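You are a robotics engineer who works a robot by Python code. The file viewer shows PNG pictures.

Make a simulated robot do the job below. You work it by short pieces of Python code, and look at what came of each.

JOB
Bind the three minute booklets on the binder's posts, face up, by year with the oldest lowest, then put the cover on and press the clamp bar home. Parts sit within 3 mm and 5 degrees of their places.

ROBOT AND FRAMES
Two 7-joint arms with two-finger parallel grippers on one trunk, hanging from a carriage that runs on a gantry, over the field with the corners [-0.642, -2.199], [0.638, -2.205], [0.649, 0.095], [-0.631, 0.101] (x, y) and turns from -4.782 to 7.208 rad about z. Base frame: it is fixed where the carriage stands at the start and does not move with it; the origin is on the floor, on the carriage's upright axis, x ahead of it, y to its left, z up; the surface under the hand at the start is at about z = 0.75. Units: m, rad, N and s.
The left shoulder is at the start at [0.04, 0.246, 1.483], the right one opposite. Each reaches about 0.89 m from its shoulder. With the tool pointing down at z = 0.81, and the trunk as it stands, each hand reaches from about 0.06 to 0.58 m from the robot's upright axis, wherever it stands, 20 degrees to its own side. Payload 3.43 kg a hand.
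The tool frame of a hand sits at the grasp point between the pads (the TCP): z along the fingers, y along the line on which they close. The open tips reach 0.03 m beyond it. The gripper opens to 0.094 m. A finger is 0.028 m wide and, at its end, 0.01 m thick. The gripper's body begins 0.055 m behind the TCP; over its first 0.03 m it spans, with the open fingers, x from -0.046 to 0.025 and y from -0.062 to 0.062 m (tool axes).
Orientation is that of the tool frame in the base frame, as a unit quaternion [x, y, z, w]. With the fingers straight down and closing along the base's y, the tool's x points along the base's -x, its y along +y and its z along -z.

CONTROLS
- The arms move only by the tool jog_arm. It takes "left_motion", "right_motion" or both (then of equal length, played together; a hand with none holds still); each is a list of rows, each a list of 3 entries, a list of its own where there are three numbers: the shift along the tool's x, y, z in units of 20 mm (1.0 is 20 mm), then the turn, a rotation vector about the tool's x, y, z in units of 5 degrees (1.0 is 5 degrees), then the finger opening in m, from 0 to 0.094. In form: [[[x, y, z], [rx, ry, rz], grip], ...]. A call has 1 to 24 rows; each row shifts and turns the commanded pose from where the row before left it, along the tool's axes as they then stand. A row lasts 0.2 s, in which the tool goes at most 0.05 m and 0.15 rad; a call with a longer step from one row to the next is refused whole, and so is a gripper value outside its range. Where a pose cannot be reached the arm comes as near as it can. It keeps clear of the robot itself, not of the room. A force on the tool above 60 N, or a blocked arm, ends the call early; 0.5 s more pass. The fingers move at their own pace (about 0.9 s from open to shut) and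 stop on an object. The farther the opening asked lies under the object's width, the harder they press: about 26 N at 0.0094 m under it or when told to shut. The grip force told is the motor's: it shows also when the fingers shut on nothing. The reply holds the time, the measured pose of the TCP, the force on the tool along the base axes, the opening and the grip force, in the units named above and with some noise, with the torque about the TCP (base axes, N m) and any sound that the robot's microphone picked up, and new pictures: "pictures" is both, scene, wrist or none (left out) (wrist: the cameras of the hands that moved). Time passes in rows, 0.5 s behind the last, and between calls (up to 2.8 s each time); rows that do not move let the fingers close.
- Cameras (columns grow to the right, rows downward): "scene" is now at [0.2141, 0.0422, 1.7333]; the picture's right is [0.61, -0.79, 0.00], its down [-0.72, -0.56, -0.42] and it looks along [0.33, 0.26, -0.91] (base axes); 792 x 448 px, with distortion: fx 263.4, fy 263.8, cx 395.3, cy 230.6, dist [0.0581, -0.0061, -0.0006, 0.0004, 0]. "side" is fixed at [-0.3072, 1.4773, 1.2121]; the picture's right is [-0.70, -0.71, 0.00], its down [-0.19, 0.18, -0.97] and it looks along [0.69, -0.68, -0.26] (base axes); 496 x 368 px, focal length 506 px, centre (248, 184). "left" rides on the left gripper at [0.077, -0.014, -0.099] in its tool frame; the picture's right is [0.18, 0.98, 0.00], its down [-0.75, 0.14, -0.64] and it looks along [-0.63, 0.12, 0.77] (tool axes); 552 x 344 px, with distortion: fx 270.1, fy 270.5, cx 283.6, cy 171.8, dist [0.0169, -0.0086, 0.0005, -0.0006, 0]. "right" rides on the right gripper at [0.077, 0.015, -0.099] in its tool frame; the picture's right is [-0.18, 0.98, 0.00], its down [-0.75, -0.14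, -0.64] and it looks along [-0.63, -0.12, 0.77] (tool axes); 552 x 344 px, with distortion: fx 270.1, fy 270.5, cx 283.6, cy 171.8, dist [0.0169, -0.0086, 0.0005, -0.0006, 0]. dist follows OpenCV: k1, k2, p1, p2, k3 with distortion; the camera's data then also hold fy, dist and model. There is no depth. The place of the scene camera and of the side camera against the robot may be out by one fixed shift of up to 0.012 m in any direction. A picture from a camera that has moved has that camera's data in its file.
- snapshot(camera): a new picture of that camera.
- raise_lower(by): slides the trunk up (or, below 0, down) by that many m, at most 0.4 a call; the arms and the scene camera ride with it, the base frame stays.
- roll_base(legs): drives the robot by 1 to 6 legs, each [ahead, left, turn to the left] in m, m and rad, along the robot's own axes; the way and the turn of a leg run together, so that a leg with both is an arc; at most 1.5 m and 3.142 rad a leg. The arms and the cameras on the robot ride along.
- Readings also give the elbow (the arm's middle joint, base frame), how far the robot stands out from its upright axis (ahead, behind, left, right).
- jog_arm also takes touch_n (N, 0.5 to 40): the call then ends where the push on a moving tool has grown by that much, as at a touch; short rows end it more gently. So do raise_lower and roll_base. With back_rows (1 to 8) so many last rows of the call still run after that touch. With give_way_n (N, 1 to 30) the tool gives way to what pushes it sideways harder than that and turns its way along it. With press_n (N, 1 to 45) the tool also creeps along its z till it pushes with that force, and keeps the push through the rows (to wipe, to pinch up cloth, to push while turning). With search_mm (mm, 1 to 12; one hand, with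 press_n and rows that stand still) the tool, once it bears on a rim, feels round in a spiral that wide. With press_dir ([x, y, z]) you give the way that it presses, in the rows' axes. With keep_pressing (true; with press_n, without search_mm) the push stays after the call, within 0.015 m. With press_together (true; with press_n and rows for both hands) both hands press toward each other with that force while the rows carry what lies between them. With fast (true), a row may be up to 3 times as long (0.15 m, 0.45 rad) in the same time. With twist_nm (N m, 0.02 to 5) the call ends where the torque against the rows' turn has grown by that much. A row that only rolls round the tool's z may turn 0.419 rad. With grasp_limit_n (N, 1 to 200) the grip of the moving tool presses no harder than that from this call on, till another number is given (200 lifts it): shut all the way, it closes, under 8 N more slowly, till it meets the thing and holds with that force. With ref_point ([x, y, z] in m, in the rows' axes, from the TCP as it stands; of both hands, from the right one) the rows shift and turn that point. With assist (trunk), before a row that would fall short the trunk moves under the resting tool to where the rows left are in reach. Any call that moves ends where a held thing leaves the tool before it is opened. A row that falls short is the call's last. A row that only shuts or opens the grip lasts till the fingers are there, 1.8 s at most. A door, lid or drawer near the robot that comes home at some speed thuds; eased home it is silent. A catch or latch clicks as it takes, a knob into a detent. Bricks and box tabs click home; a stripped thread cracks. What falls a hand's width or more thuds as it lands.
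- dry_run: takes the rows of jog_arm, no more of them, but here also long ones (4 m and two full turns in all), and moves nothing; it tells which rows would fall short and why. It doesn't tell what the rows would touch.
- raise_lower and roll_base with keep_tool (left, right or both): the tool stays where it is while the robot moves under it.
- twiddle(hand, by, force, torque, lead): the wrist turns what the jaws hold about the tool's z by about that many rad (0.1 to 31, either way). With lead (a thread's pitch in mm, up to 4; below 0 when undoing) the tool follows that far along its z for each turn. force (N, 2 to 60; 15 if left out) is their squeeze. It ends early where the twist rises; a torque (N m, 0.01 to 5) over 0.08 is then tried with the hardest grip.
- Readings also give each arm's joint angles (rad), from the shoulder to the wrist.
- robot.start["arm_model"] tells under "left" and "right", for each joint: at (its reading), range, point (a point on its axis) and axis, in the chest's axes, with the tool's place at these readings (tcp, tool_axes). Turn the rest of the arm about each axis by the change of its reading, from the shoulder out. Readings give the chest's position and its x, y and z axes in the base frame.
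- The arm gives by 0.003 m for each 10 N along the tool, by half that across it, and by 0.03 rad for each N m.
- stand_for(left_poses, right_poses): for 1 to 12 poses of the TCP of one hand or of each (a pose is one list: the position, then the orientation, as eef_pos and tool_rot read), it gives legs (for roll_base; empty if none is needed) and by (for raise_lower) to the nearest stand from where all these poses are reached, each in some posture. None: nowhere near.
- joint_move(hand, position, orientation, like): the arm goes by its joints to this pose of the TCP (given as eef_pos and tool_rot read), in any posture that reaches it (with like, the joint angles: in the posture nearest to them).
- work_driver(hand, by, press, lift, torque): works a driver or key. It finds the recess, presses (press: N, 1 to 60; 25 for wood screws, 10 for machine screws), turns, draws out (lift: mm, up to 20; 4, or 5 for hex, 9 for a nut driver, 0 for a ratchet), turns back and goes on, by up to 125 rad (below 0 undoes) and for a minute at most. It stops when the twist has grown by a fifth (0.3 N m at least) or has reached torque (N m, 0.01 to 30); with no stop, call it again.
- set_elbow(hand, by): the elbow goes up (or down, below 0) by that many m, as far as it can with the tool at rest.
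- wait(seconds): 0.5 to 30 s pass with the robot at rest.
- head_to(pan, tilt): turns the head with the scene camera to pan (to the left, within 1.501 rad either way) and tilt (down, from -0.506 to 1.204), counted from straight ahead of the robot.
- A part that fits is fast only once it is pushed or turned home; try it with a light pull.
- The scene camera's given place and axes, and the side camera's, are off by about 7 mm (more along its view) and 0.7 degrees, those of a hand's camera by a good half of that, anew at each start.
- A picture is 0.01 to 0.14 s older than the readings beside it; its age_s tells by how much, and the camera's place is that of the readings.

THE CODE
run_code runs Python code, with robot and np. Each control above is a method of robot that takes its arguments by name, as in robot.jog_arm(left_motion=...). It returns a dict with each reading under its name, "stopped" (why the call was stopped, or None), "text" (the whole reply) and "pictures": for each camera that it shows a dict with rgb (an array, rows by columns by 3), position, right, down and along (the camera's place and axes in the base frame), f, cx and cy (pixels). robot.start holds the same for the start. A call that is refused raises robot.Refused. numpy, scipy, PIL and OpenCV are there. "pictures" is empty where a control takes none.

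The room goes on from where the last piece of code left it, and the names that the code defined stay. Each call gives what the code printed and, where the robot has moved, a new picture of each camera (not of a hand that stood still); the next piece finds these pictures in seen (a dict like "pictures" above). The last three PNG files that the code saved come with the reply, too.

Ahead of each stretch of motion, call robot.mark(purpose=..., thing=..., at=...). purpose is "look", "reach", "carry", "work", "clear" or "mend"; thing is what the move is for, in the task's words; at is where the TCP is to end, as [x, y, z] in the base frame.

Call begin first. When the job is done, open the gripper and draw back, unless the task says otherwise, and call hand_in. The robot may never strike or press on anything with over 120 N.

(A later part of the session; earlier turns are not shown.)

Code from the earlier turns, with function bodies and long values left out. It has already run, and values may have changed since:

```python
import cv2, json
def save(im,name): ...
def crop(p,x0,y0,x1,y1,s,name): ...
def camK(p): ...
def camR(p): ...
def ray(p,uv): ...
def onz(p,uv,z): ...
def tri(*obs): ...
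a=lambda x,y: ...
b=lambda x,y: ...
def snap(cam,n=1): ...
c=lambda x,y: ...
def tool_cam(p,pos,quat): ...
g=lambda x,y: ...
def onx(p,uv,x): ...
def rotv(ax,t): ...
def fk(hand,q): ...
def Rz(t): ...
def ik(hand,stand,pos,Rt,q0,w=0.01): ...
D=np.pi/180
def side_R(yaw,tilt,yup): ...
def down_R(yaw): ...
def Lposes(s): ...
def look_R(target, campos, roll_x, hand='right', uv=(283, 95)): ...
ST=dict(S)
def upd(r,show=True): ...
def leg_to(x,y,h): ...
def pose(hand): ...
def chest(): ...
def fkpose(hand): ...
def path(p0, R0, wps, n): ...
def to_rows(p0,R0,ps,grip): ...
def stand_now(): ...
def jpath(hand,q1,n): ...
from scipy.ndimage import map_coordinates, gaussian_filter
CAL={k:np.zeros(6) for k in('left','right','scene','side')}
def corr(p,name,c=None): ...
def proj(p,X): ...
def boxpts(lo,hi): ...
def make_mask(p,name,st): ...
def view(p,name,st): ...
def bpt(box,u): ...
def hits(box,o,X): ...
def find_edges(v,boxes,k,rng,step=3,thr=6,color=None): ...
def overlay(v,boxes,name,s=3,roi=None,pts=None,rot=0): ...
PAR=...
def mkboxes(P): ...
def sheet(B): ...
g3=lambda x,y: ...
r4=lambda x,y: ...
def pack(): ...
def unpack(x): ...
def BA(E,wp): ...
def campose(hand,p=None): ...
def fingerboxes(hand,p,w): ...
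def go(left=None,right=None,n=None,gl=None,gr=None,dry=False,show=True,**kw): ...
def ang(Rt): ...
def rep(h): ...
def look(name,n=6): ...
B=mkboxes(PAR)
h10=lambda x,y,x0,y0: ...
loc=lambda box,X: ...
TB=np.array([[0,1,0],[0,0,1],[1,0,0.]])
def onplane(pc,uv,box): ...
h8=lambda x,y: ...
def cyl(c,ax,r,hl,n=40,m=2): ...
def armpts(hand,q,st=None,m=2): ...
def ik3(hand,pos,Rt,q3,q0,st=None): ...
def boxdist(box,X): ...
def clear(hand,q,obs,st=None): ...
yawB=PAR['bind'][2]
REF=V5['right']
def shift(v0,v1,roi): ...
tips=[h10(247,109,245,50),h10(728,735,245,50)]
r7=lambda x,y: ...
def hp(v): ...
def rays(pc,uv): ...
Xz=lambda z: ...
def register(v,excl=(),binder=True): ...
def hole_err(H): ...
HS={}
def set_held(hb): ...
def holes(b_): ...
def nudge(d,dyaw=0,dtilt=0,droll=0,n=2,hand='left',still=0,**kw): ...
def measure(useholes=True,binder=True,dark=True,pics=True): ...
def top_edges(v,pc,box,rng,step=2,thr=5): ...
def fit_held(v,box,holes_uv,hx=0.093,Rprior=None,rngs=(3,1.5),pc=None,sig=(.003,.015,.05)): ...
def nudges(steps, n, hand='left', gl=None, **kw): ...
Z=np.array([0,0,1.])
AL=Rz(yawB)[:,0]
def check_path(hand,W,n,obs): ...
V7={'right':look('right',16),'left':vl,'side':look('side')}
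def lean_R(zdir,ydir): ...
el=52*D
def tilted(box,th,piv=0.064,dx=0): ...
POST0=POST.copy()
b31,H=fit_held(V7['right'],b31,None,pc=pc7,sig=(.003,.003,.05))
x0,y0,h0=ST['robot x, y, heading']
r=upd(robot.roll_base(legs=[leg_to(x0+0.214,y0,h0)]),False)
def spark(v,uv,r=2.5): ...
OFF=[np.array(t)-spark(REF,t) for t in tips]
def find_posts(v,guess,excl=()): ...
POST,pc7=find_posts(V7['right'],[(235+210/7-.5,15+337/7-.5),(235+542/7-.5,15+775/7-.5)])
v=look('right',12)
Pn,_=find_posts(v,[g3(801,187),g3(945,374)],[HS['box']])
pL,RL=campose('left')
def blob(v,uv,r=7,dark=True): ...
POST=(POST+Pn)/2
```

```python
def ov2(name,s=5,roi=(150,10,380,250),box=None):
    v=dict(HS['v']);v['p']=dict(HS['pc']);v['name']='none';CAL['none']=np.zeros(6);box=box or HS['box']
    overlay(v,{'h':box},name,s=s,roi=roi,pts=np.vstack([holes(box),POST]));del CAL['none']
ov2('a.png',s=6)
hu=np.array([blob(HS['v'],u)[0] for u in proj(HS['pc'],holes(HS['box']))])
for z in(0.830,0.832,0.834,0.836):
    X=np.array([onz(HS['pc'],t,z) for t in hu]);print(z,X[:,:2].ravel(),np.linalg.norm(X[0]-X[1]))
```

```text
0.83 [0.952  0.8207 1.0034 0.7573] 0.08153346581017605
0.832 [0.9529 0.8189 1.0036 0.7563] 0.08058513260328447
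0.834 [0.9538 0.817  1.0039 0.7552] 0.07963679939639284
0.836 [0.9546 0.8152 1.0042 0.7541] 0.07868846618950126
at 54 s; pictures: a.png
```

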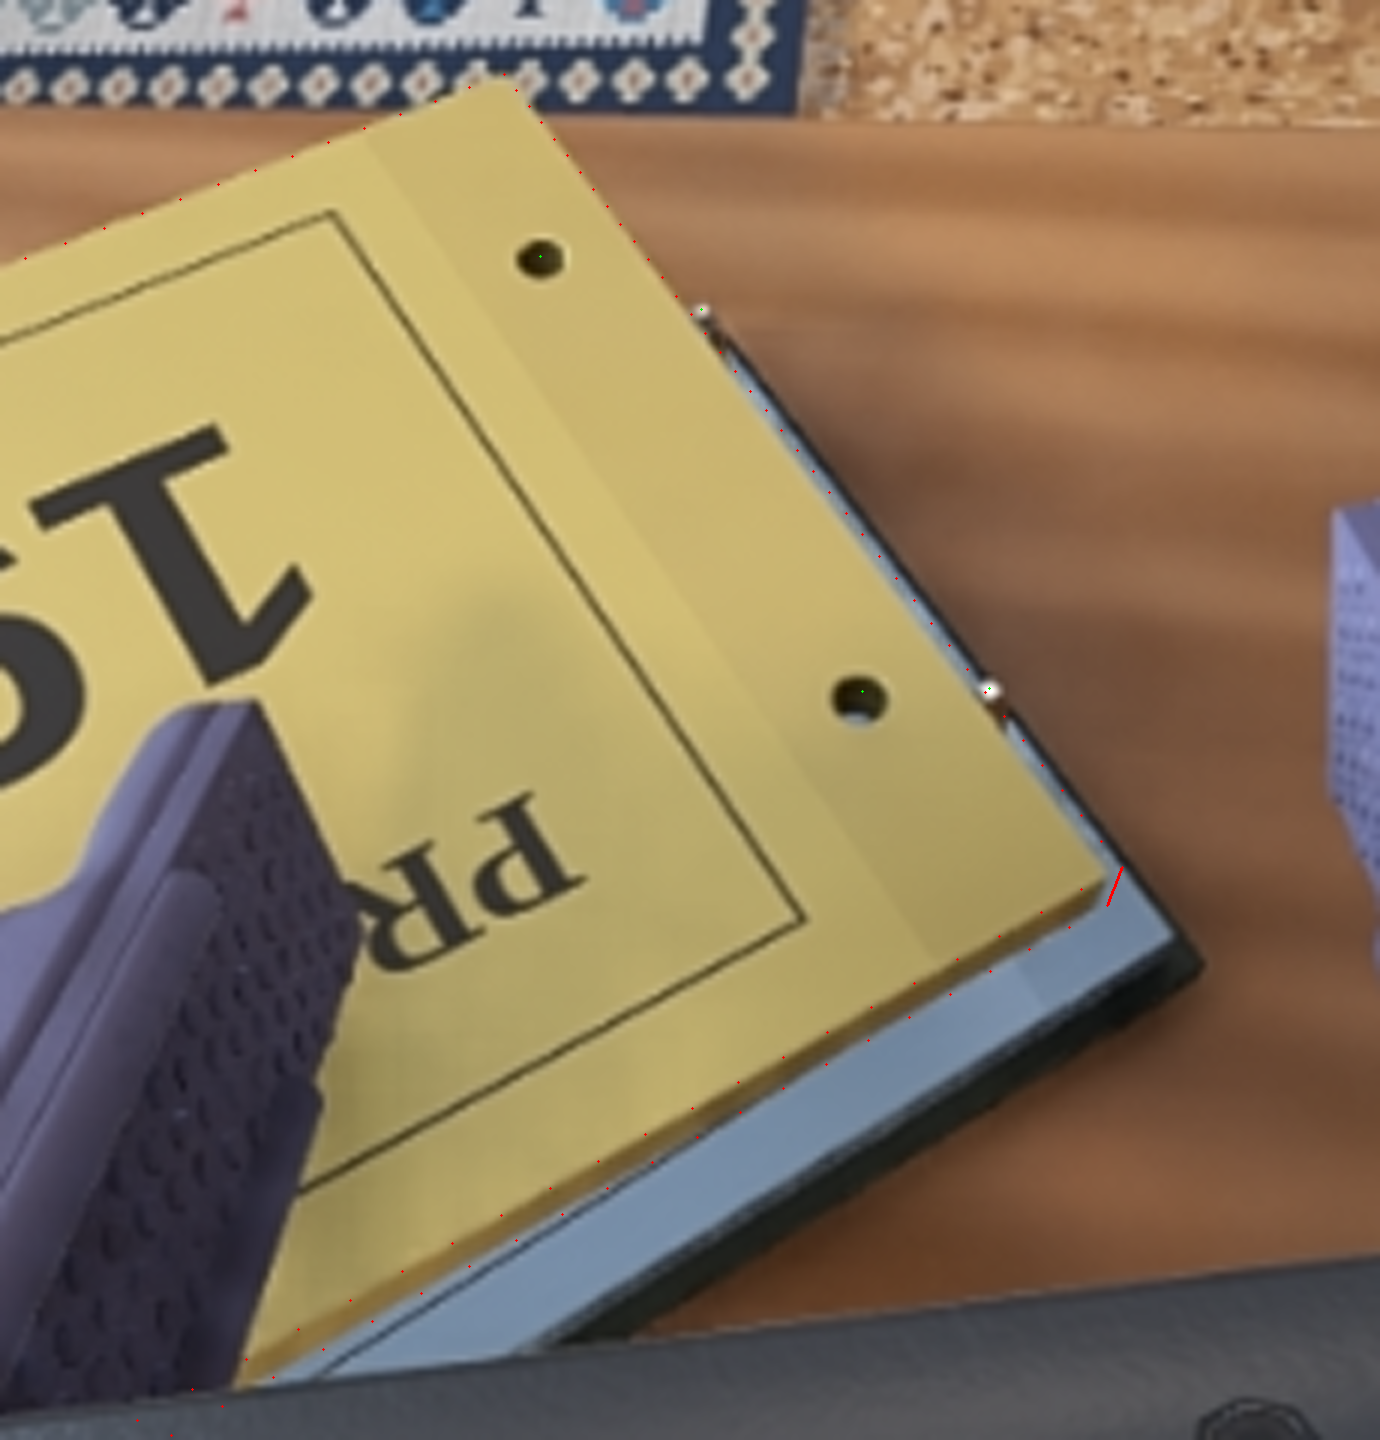

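```python
_te=top_edges
def top_edges(v,pc,box,rng,step=2,thr=5):
    U,Q,N=_te(v,pc,box,rng,step,thr)
    col=lambda uv:np.stack([map_coordinates(v['im'][...,k],[uv[:,1],uv[:,0]],order=1,mode='nearest') for k in range(3)],1)
    ref=np.median(col(proj(pc,bpt(box,[[.9,y,1] for y in np.linspace(-.8,.8,21)]))),0);ci=col(Q-1.8*N)
    ok=np.abs(ci/ci.sum(1)[:,None]-ref/ref.sum()).sum(1)<0.07;return U[ok],Q[ok],N[ok]
def measure(useholes=True,binder=False,pics=True,r=7):
    v=look('right',10);hb=HS['box'];pc=register(v,[hb],binder);pL,RL=campose('left');hu=None
    if useholes:
        bl=[blob(v,u,r) for u in proj(pc,holes(hb))];hu=np.array([x[0] for x in bl]);print(' blobs',[x[1] for x in bl])
    hb,H=fit_held(v,hb,hu,hx=HS['hx'],pc=pc,Rprior=RL@TB,rngs=(5,3,1.5));HS['box']=hb;HS['v']=v;HS['pc']=pc
    e,dy=hole_err(H-hb[1][:,2]*hb[2][2]/2);print(' mid-hole to post (mm)',(e[:2]*1e3).round(2),'along/across',(e@Rz(yawB)*1e3)[:2].round(2),'dyaw',round(dy/D,2),'top z',H[:,2])
    if pics:
        ov2('a.png',s=6,roi=(225,15,375,190));vl=look('left');overlay(vl,{},'b.png',s=4,roi=(170,0,340,200),rot=1)
    return np.r_[e[:2],0],dy
e,dy=measure(pics=False);print((holes(HS['box'])-pL)@RL)
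a_=ang(HS['box'][1]@TB.T)
if abs(a_[2])<0.6:
    dzz=0.8135-holes(HS['box'])[:,2].mean();dt=(5.2-a_[1])*D
    nudges([(e+(dzz+0.006)*Z,dy,dt),(e+dzz*Z,dy,dt)],[4,2])
    e,dy=measure()
```

```text
reg 3427 0 [-0.0007  0.0003  0.0002 -0.0008 -0.0014 -0.0002] 0.68
 blobs [7.29, 8.67]
 fit: n 251 med 0.06 bias 0.08 holes res [ 0.31 -0.01 -0.06 -0.02] ang [38.89  8.46  0.06]
 mid-hole to post (mm) [14.04 20.06] along/across [23.51  6.83] dyaw -0.01 top z [0.8328 0.8327]
[[ 0.0429  0.0009  0.2039]
 [-0.0371  0.001   0.2051]]
left [0.8295 0.6811 0.8302] yaw/tilt/roll [38.03  5.04 -0.  ] read [0.8311, 0.6803, 0.8298] F [-0.3, -1.4, -1.0] T [-0.14, 0.18, 0.0] w 0.0085 25.9 q [0.271, 0.061, -0.506, 1.175, -0.101, 0.115, -1.407]
 reg 3627 0 [-0.0006  0.0003 -0.0001 -0.0009 -0.0015 -0.0002] 0.75
 blobs [6.68, 7.93]
 fit: n 327 med 0.06 bias 0.08 holes res [ 0.15  0.04  0.03 -0.19] ang [38.87  5.24 -0.06]
 mid-hole to post (mm) [ 2.09 -0.51] along/across [ 1.31 -1.7 ] dyaw 0.0 top z [0.8144 0.8145]
at 56 s; pictures: scene, left, side, a.png, b.png
```

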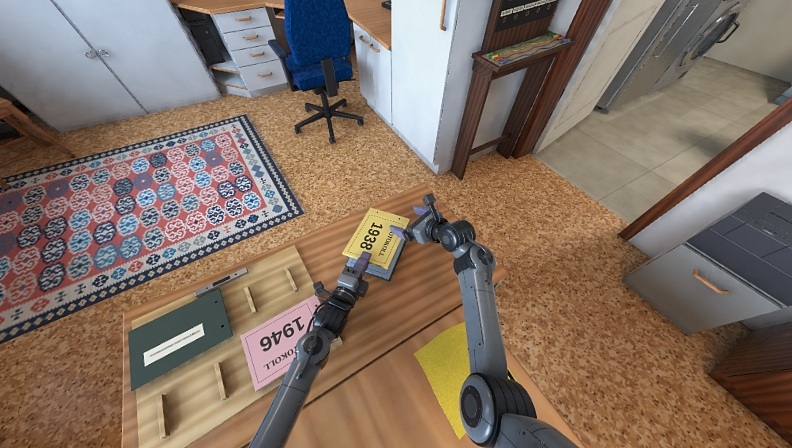

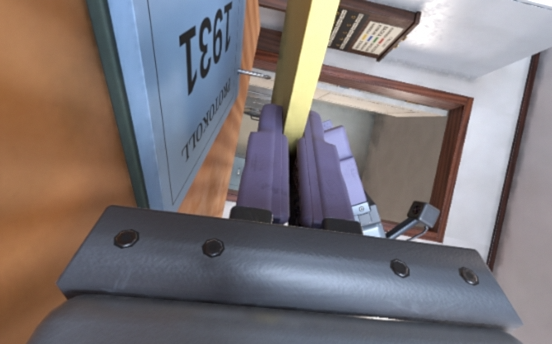

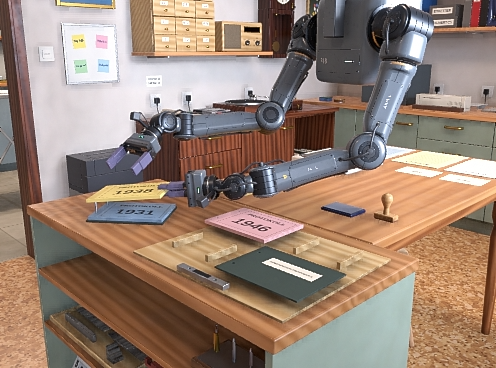

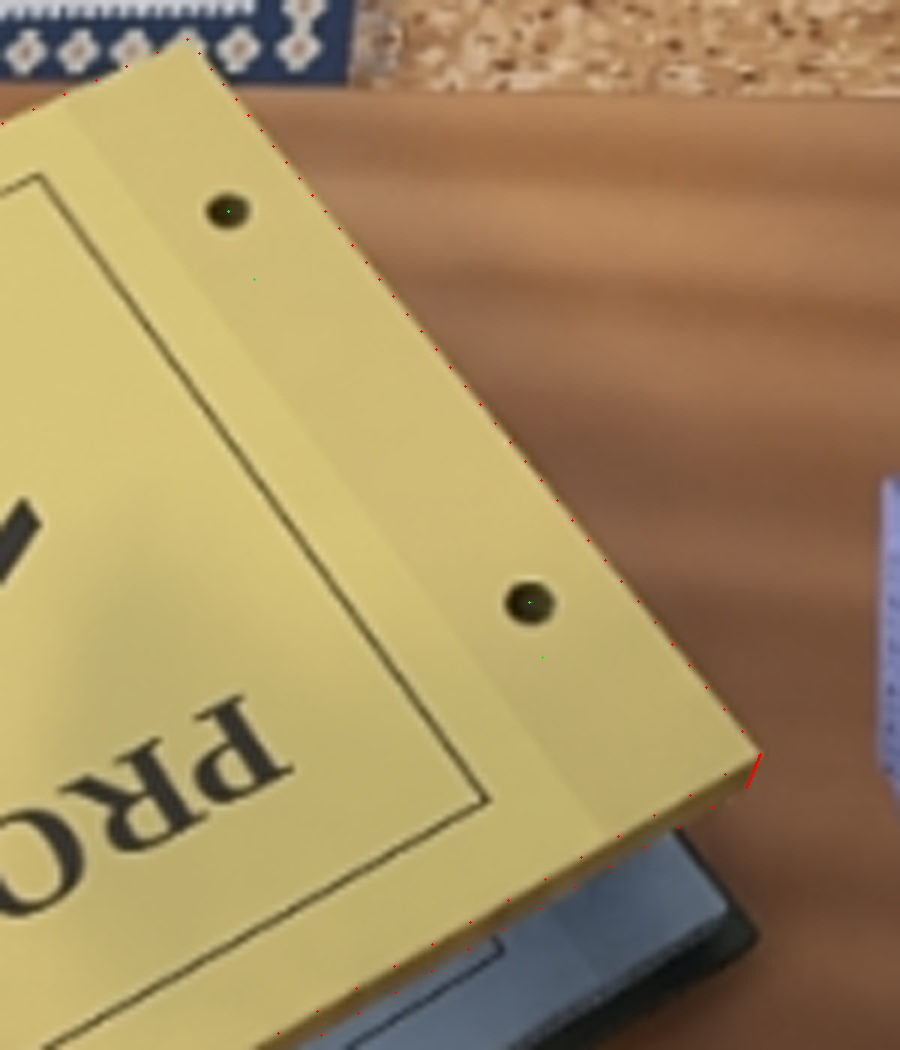

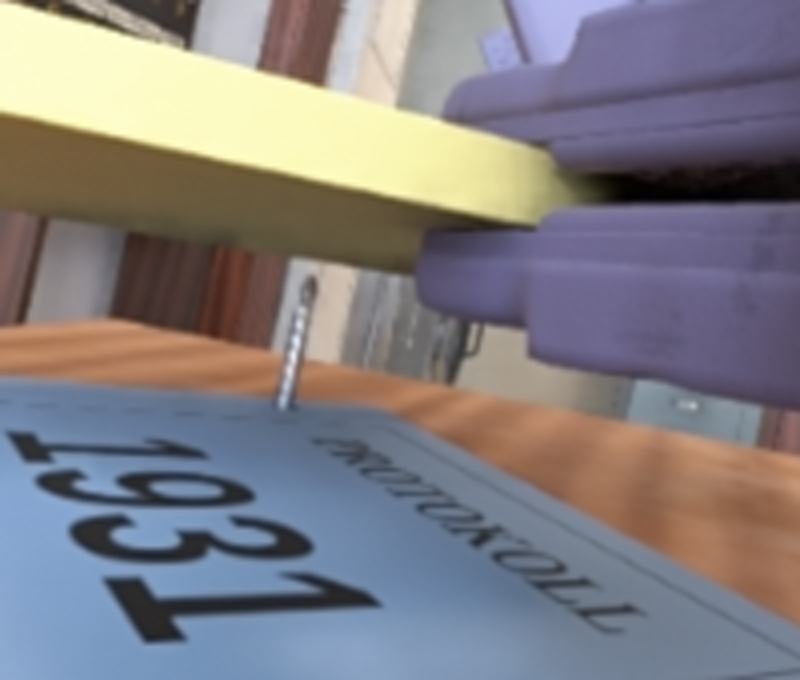

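```python
nudges([(e-0.0028*Z,dy,0)],[2])
e,dy=measure()
if np.linalg.norm(e)<0.0011:
    nudges([(e*0.8-0.001*Z,0,0),(e*0.8-0.012*Z,0,0)],[1,5],touch_n=2.5)
    e,dy=measure(useholes=False)
```

```text
left [0.8337 0.6794 0.826 ] yaw/tilt/roll [38.    5.09  0.05] read [0.8351, 0.6788, 0.8256] F [-0.5, -1.0, -2.5] T [-0.17, 0.17, -0.01] w 0.0085 25.9 q [0.274, 0.056, -0.508, 1.157, -0.098, 0.126, -1.41]
 reg 3627 0 [-0.0006  0.0003 -0.     -0.0008 -0.0014 -0.0002] 0.76
 blobs [6.67, 8.01]
 fit: n 324 med 0.05 bias 0.09 holes res [ 0.17  0.01  0.07 -0.13] ang [38.82  5.21 -0.1 ]
 mid-hole to post (mm) [-0.04  0.41] along/across [0.22 0.34] dyaw 0.05 top z [0.8109 0.811 ]
left [0.8321 0.6802 0.814 ] yaw/tilt/roll [38.04  5.01 -0.01] read [0.8349, 0.6797, 0.8134] F [0.6, 0.5, -2.6] T [-0.13, 0.17, 0.0] w 0.0085 25.9 q [0.288, 0.047, -0.513, 1.103, -0.096, 0.166, -1.414]
 reg 3681 0 [-0.0007  0.0002  0.0001 -0.0008 -0.0015 -0.0002] 0.75
 fit: n 300 med 0.04 bias 0.07 holes res [-0.03 -0.02 -0.    0.02] ang [38.77  5.16 -0.2 ]
 mid-hole to post (mm) [ 0.16 -0.79] along/across [-0.37 -0.72] dyaw 0.09 top z [0.7993 0.7996]
at 58 s; pictures: scene, left, side, a.png, b.png
```

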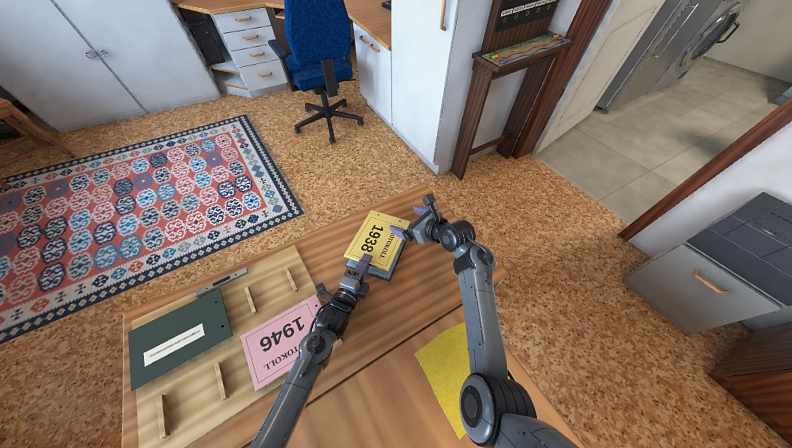

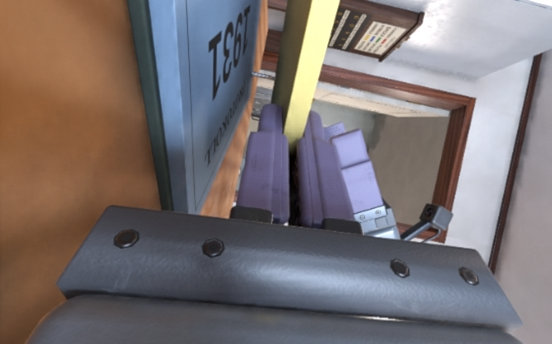

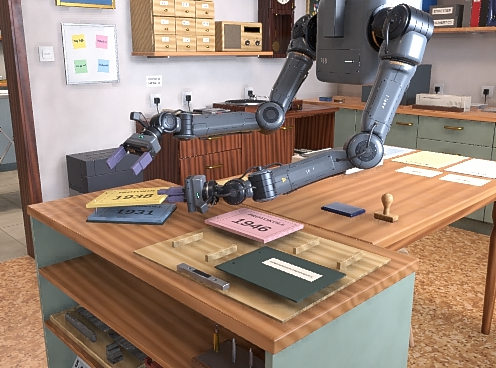

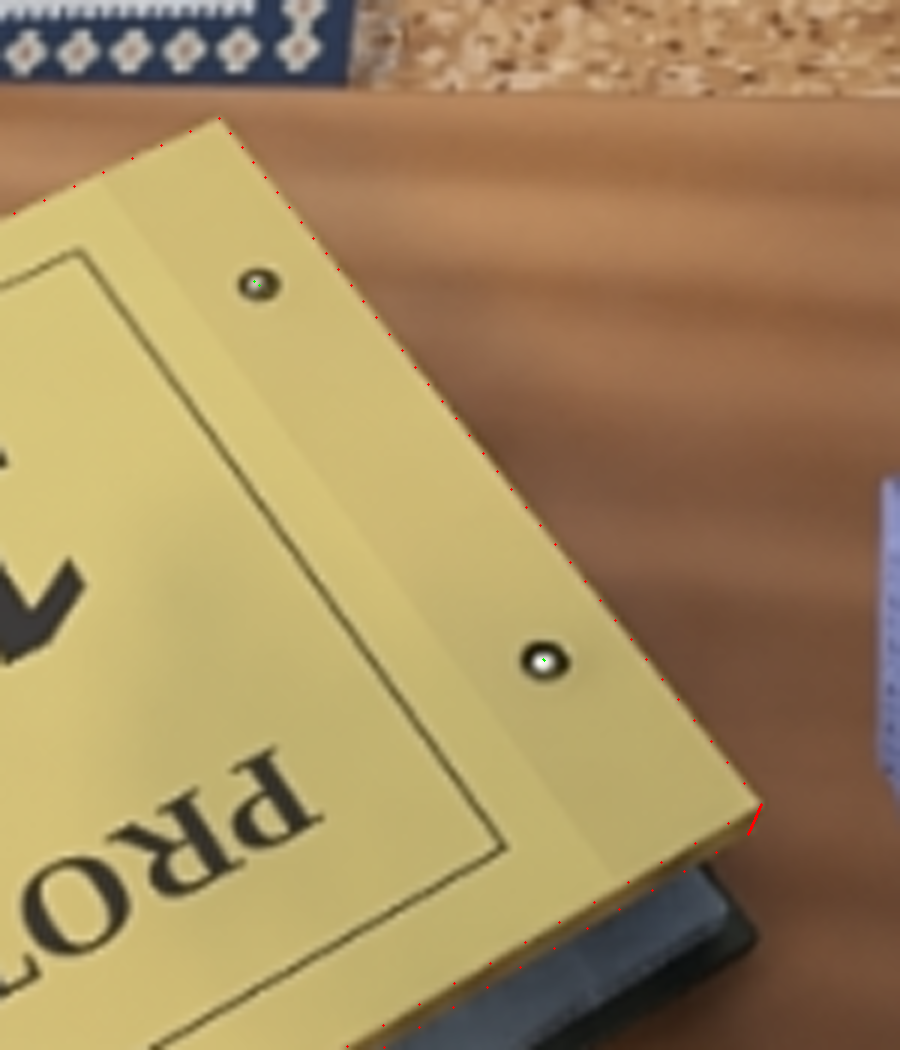

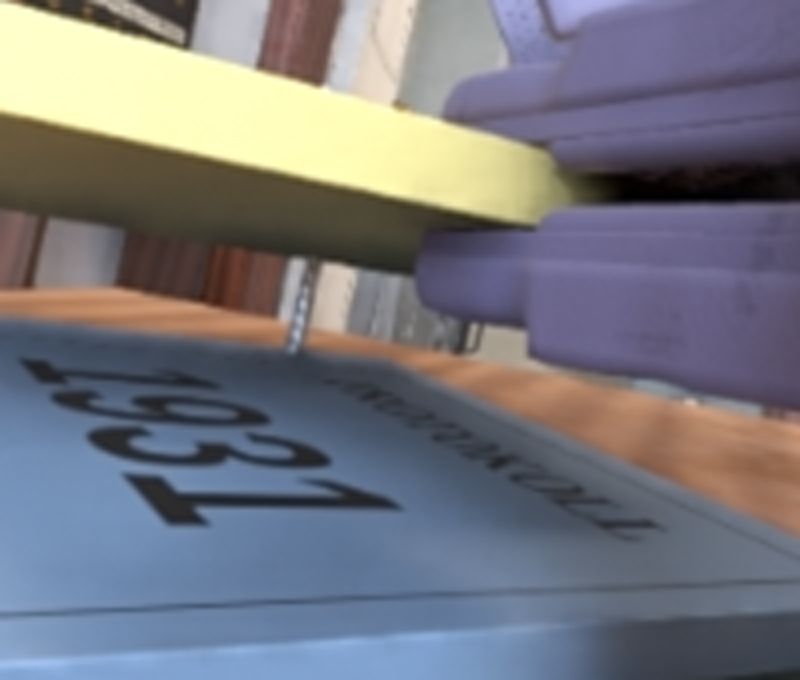

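```python
r=nudges([(-0.0003*AL-0.010*Z,0,0.3*D),(-0.0003*AL-0.0215*Z,0,2.3*D)],[3,4],touch_n=3)
e,dy=measure(useholes=False,pics=False);print(clear('left',ST['left_joint angles'],['b46']))
def release(name,w,back=0.034,t1=9.5,obs=('b46',)):
    pL,RL=campose('left');yw=ang(RL)[0]*D;tp=np.array([0,-w/2-0.005,0.03]);tip=pL+RL@tp
    R1=side_R(yw,t1*D,1);W=[(pL,RL),(tip-back*AL-R1@tp,R1)];print(check_path('left',W,[1,5],obs))
    g=list(np.linspace(ST['left_width']+0.007,w,4))
    robot.mark(purpose='clear',thing=name,at=W[1][0].tolist())
    go(left=W,n=[6,4],gl=g+[w]*6)
    vr=look('right',16);vl=look('left');crop(vr['p'],225,15,375,190,6,'a.png');overlay(vl,{},'b.png',s=4,roi=(170,0,340,200),rot=1);return vr
if not r['stopped']:
    vr38=release('booklet 1938',0.041)
```

```text
left [0.8333 0.6807 0.7999] yaw/tilt/roll [38.06  7.23  0.27] read [0.8346, 0.6803, 0.8005] F [-0.3, 0.1, -1.9] T [-0.14, 0.2, -0.07] w 0.0086 26.0 q [0.3, 0.042, -0.522, 1.066, -0.094, 0.148, -1.415]
 reg 3670 0 [-0.0006  0.0003 -0.0001 -0.0008 -0.0014 -0.0002] 0.76
 fit: n 274 med 0.04 bias 0.07 holes res [-0.02  0.   -0.01 -0.  ] ang [38.81  7.41  0.12]
 mid-hole to post (mm) [ 0.16 -0.32] along/across [-0.08 -0.35] dyaw 0.08 top z [0.7775 0.7773]
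{'j7': (27, 30), 'j6': (10, 34), 'j5': (15, 43), 'fore': (62, 74), 'body': (49, 12)}
{'j7': (13, 29), 'j6': (9, 33), 'j5': (14, 42), 'fore': (61, 73), 'body': (21, 11)}
left [0.8087 0.6589 0.8012] yaw/tilt/roll [37.94  9.82 -0.26] read [0.8105, 0.659, 0.8007] F [0.1, 0.4, 0.3] T [-0.01, -0.01, 0.01] w 0.0411 0.0 q [0.201, 0.108, -0.517, 1.241, -0.103, 0.049, -1.395]
at 64 s; pictures: scene, left, side, a.png, b.png
```

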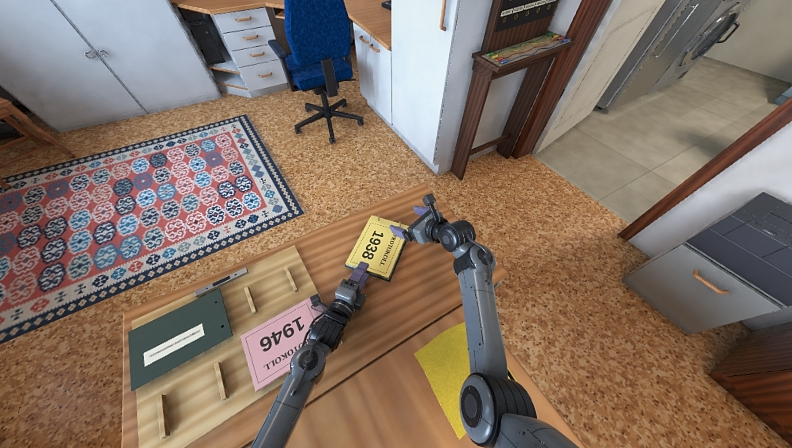

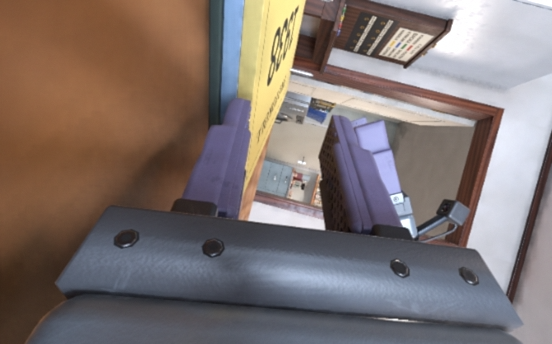

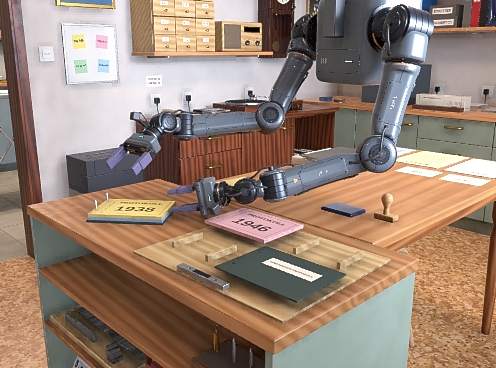

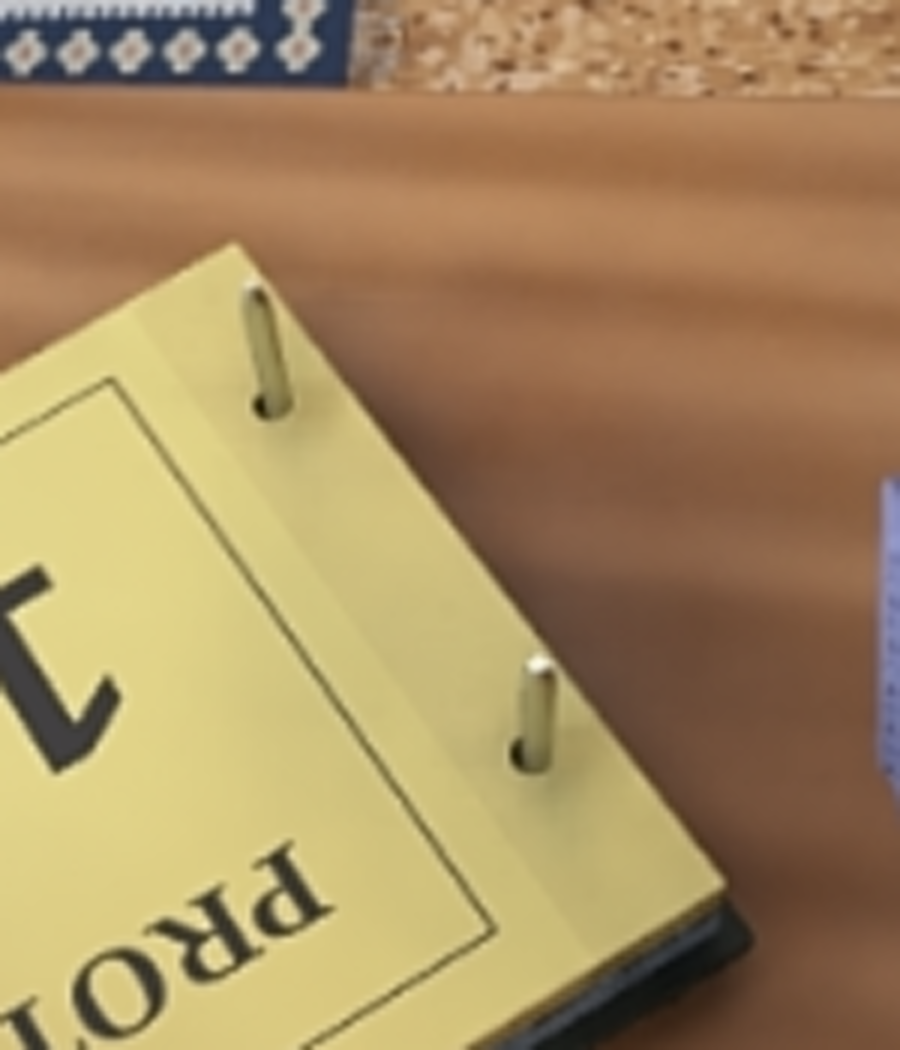

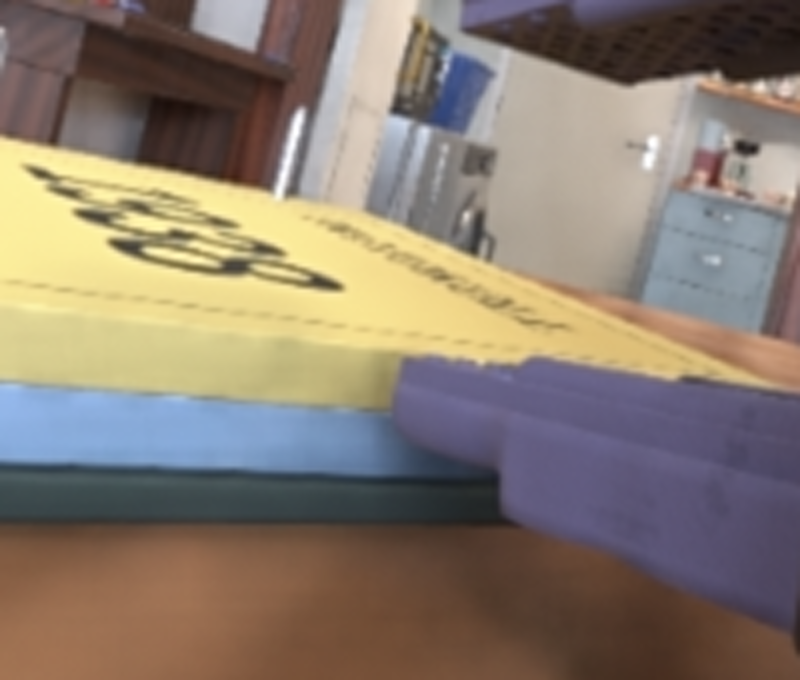

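```python
h6=lambda x,y:(225+(x+.5)/6-.5,15+(y+.5)/6-.5)
POST,pc38=find_posts(vr38,[h6(251,285),h6(540,662)])
b38=(POST.mean(0)*[1,1,0]+[0,0,0.772]-0.093*AL,Rz(yawB),(.21,.148,.009));b38,H=fit_held(vr38,b38,None,pc=pc38,sig=(.003,.003,.05));print(H)
c46,R46,d46=B['b46'];Rp46=side_R(PAR['b46'][2],15*D,1);pre46=np.array([0.417,0.6045,0.838])
pL,RL=campose('left');pR,RR=campose('right');OBS=(pR,RR)
for hd in(100,110,120):
  for rl in(0,-15,-30):
    RP=lean_R(Rz(hd*D)@[np.cos(el),0,-np.sin(el)],Rz(hd*D)@[0,-1,0])@Rz(rl*D)
    PP_=c46+R46@[0.094,0,0]-RP@[-0.014,-0.010,0.03]
    WL=[(pL-0.025*AL+0.06*Z,side_R(yawB-5*D,12*D,1)),((0.46,0.606,0.86),Rp46),(pre46,Rp46)]
    WR=[(pR,RR),(PP_+[0.05,0.02,0.04],RP),(PP_+0.006*Z,RP)]
    print(hd,rl,PP_);go(left=WL,right=WR,n=[3,10,3],gl=0.045,gr=0.0,dry=True)
print(check_path('left',WL,[3,10,3],['b46','cov']))
```

```text
reg 3683 0 [-0.0008  0.0002  0.0001 -0.0008 -0.0014 -0.0002] 0.72
posts [0.9665 0.838  1.0165 0.7753] 0.0802 yaw 38.61336184849037
 fit: n 261 med 0.04 bias 0.08 holes res [ 0.01  0.02 -0.02 -0.03] ang [38.82  0.02 -0.11]
[[0.9654 0.8374 0.7723]
 [1.0156 0.7751 0.7724]]
100 0 [0.6742 0.6065 0.812 ]
DRY: right hand would fall short: row 9, 10, 11, 12, 13 (row 9: the arm would meet the robot's body; short by 0.004 m and 0.0 rad; the last pose is in reach with the trunk moved by -0.05 m; with assist the robot looks for a place from which the rows are in reach)
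100 -15 [0.67   0.6075 0.8133]
DRY: every row is in reach
100 -30 [0.6655 0.6075 0.8139]
DRY: every row is in reach
110 0 [0.675  0.6085 0.812 ]
DRY: right hand would fall short: row 9, 10, 11, 12, 13 (row 9: the arm would meet the robot's body; short by 0.022 m and 0.035 rad; the last pose is in reach with the trunk moved by -0.05 m; with assist the robot looks for a place from which the rows are in reach)
110 -15 [0.6707 0.6087 0.8133]
DRY: every row is in reach
110 -30 [0.6663 0.608  0.8139]
DRY: every row is in reach
120 0 [0.6754 0.6107 0.812 ]
DRY: right hand would fall short: row 9, 10, 11, 12, 13 (row 9: the arm would meet the robot's body; short by 0.018 m and 0.035 rad; the last pose is in reach with the trunk moved by -0.05 m; with assist the robot looks for a place from which the rows are in reach)
120 -15 [0.6711 0.6101 0.8133]
DRY: every row is in reach
120 -30 [0.6669 0.6086 0.8139]
DRY: every row is in reach
{'j7': (33, 57), 'j6': (37, 64), 'j5': (43, 67), 'fore': (85, 92), 'body': (22, 36)}
at 64 s; pictures: scene, side
```

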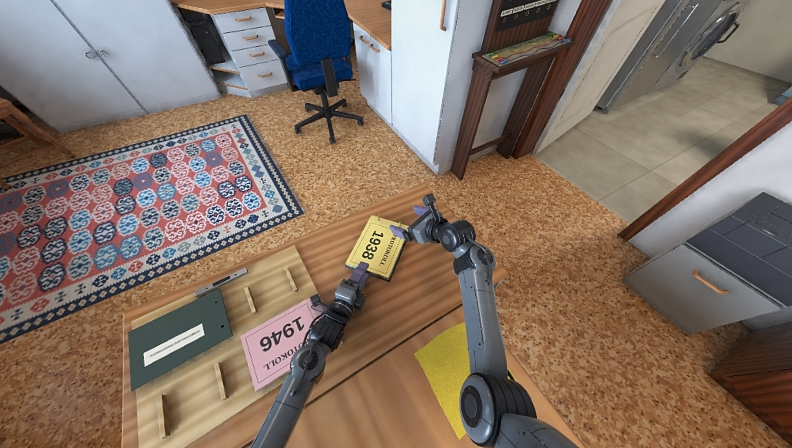

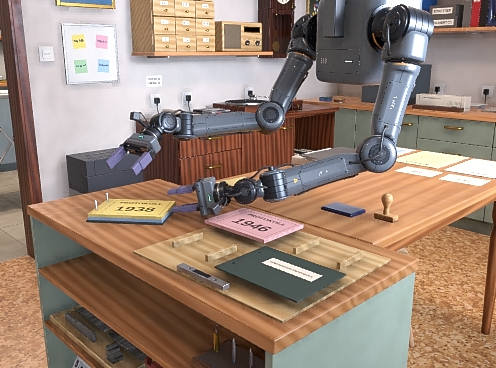

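```python
hd,rl=105,-20
RP=lean_R(Rz(hd*D)@[np.cos(el),0,-np.sin(el)],Rz(hd*D)@[0,-1,0])@Rz(rl*D)
PP_=c46+R46@[0.094,0,0]-RP@[-0.014,-0.010,0.03]
WL=[(pL-0.025*AL+0.06*Z,side_R(yawB-5*D,12*D,1)),((0.46,0.606,0.86),Rp46),(pre46,Rp46)]
WR=[(pR,RR),(PP_+[0.05,0.02,0.04],RP),(PP_+0.006*Z,RP)]
robot.mark(purpose='reach',thing='booklet 1946',at=pre46.tolist())
go(left=WL,right=WR,n=[3,10,3],gl=0.045,gr=[0.094]*3+[0.0]*13)
V11={k:look(k,8) for k in('left','right','side')}
overlay(V11['right'],{k:B[k] for k in('b46','tray')},'a.png',s=2,roi=(0,0,552,280))
overlay(V11['left'],{k:B[k] for k in('b46',)},'b.png',s=5,roi=(170,0,380,200),rot=1);print(PP_)
```

```text
left [0.4164 0.6059 0.838 ] yaw/tilt/roll [ 1.85 14.91 -0.11] read [0.4164, 0.6034, 0.8373] F [0.5, -0.5, 0.7] T [0.01, 0.02, 0.0] w 0.0449 0.1 q [0.04, 1.045, -0.405, 1.34, -0.864, 0.862, -1.346]
right [0.6656 0.6062 0.8199] yaw/tilt/roll [105.08  52.21  35.25] read [0.6655, 0.6072, 0.8194] F [-0.3, 0.0, -0.1] T [-0.01, -0.02, -0.01] w 0.0 19.5 q [0.232, -0.152, -0.73, 1.449, 0.103, -1.068, 2.841]
[0.6689 0.6081 0.8136]
at 68 s; pictures: scene, right, left, side, a.png, b.png
```

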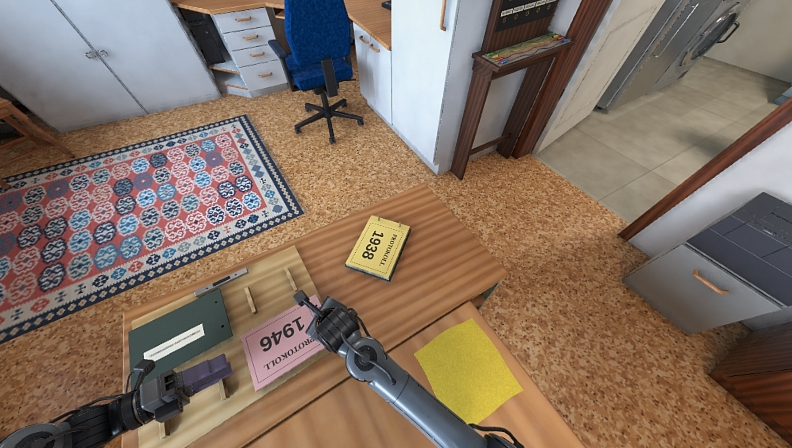

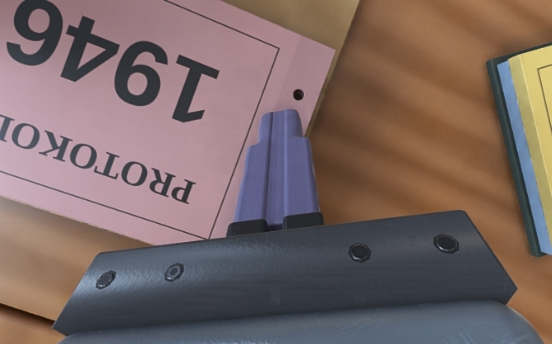

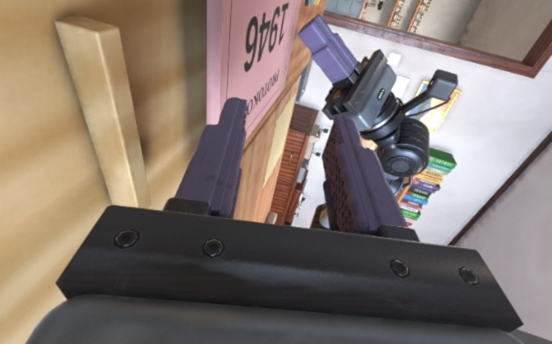

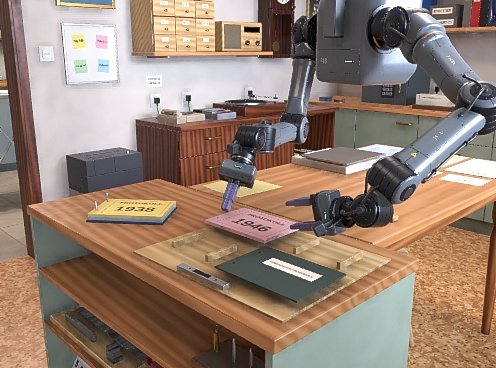

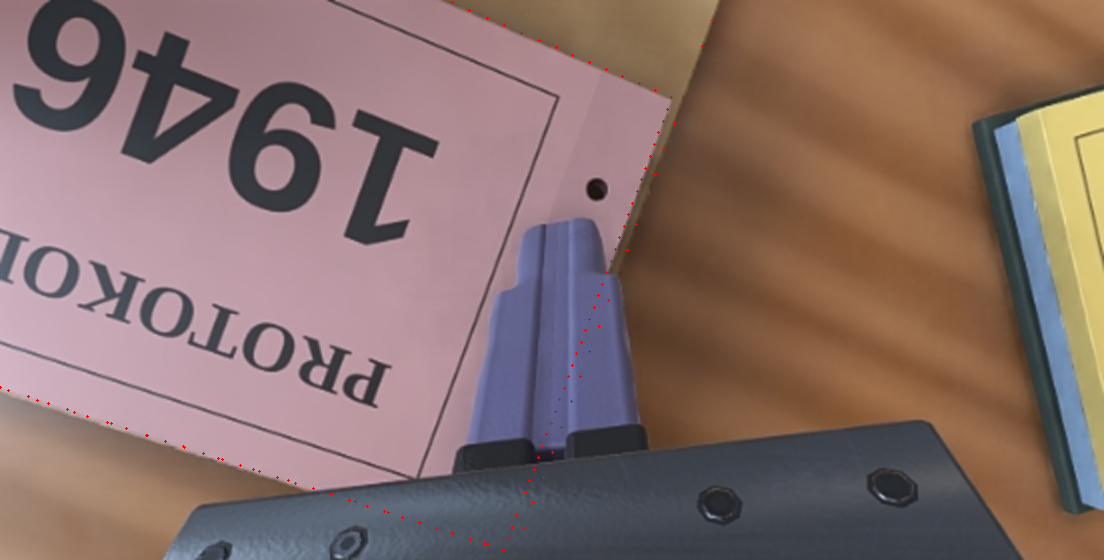

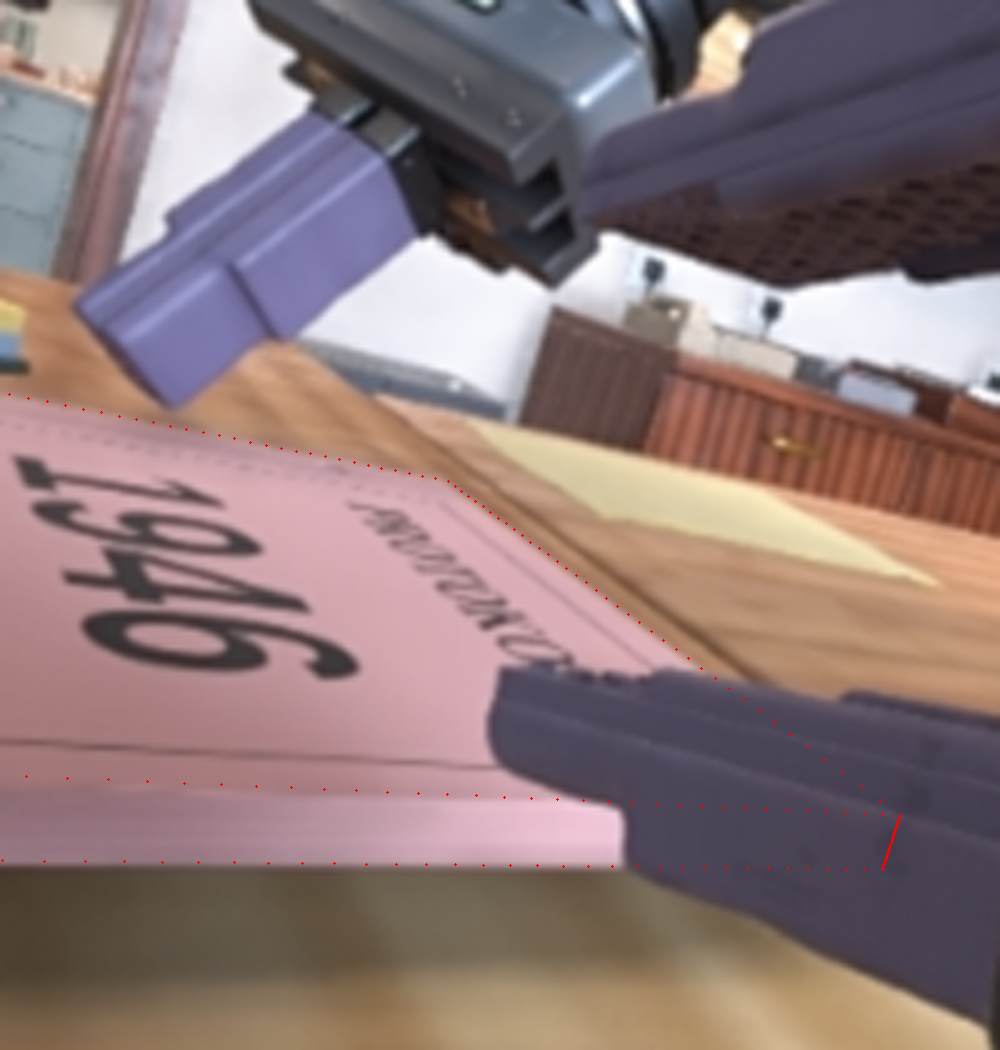

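```python
pR,RR=campose('right')
robot.mark(purpose='work',thing='booklet 1946',at=(pR+[0.0045,0.002,-0.015]).tolist())
go(right=[(pR+[0.0035,0.002,-0.0045],RR),(pR+[0.0045,0.002,-0.015],RR)],n=[2,5],touch_n=12)
V12={k:look(k,8) for k in('left','right')}
tb=tilted(B['b46'],12*D)
overlay(V12['right'],{'b':tb},'a.png',s=2,roi=(0,0,552,280))
overlay(V12['left'],{'b':tb},'b.png',s=5,roi=(170,0,380,200),rot=1);
```

```text
right [0.6704 0.6096 0.8056] yaw/tilt/roll [105.    52.05  35.34] read [0.6719, 0.6092, 0.8068] F [1.7, -0.3, 4.0] T [-0.05, -0.03, 0.0] w 0.0 19.2 q [0.229, -0.154, -0.71, 1.412, 0.093, -1.028, 2.833]
at 70 s; pictures: scene, right, side, a.png, b.png
```

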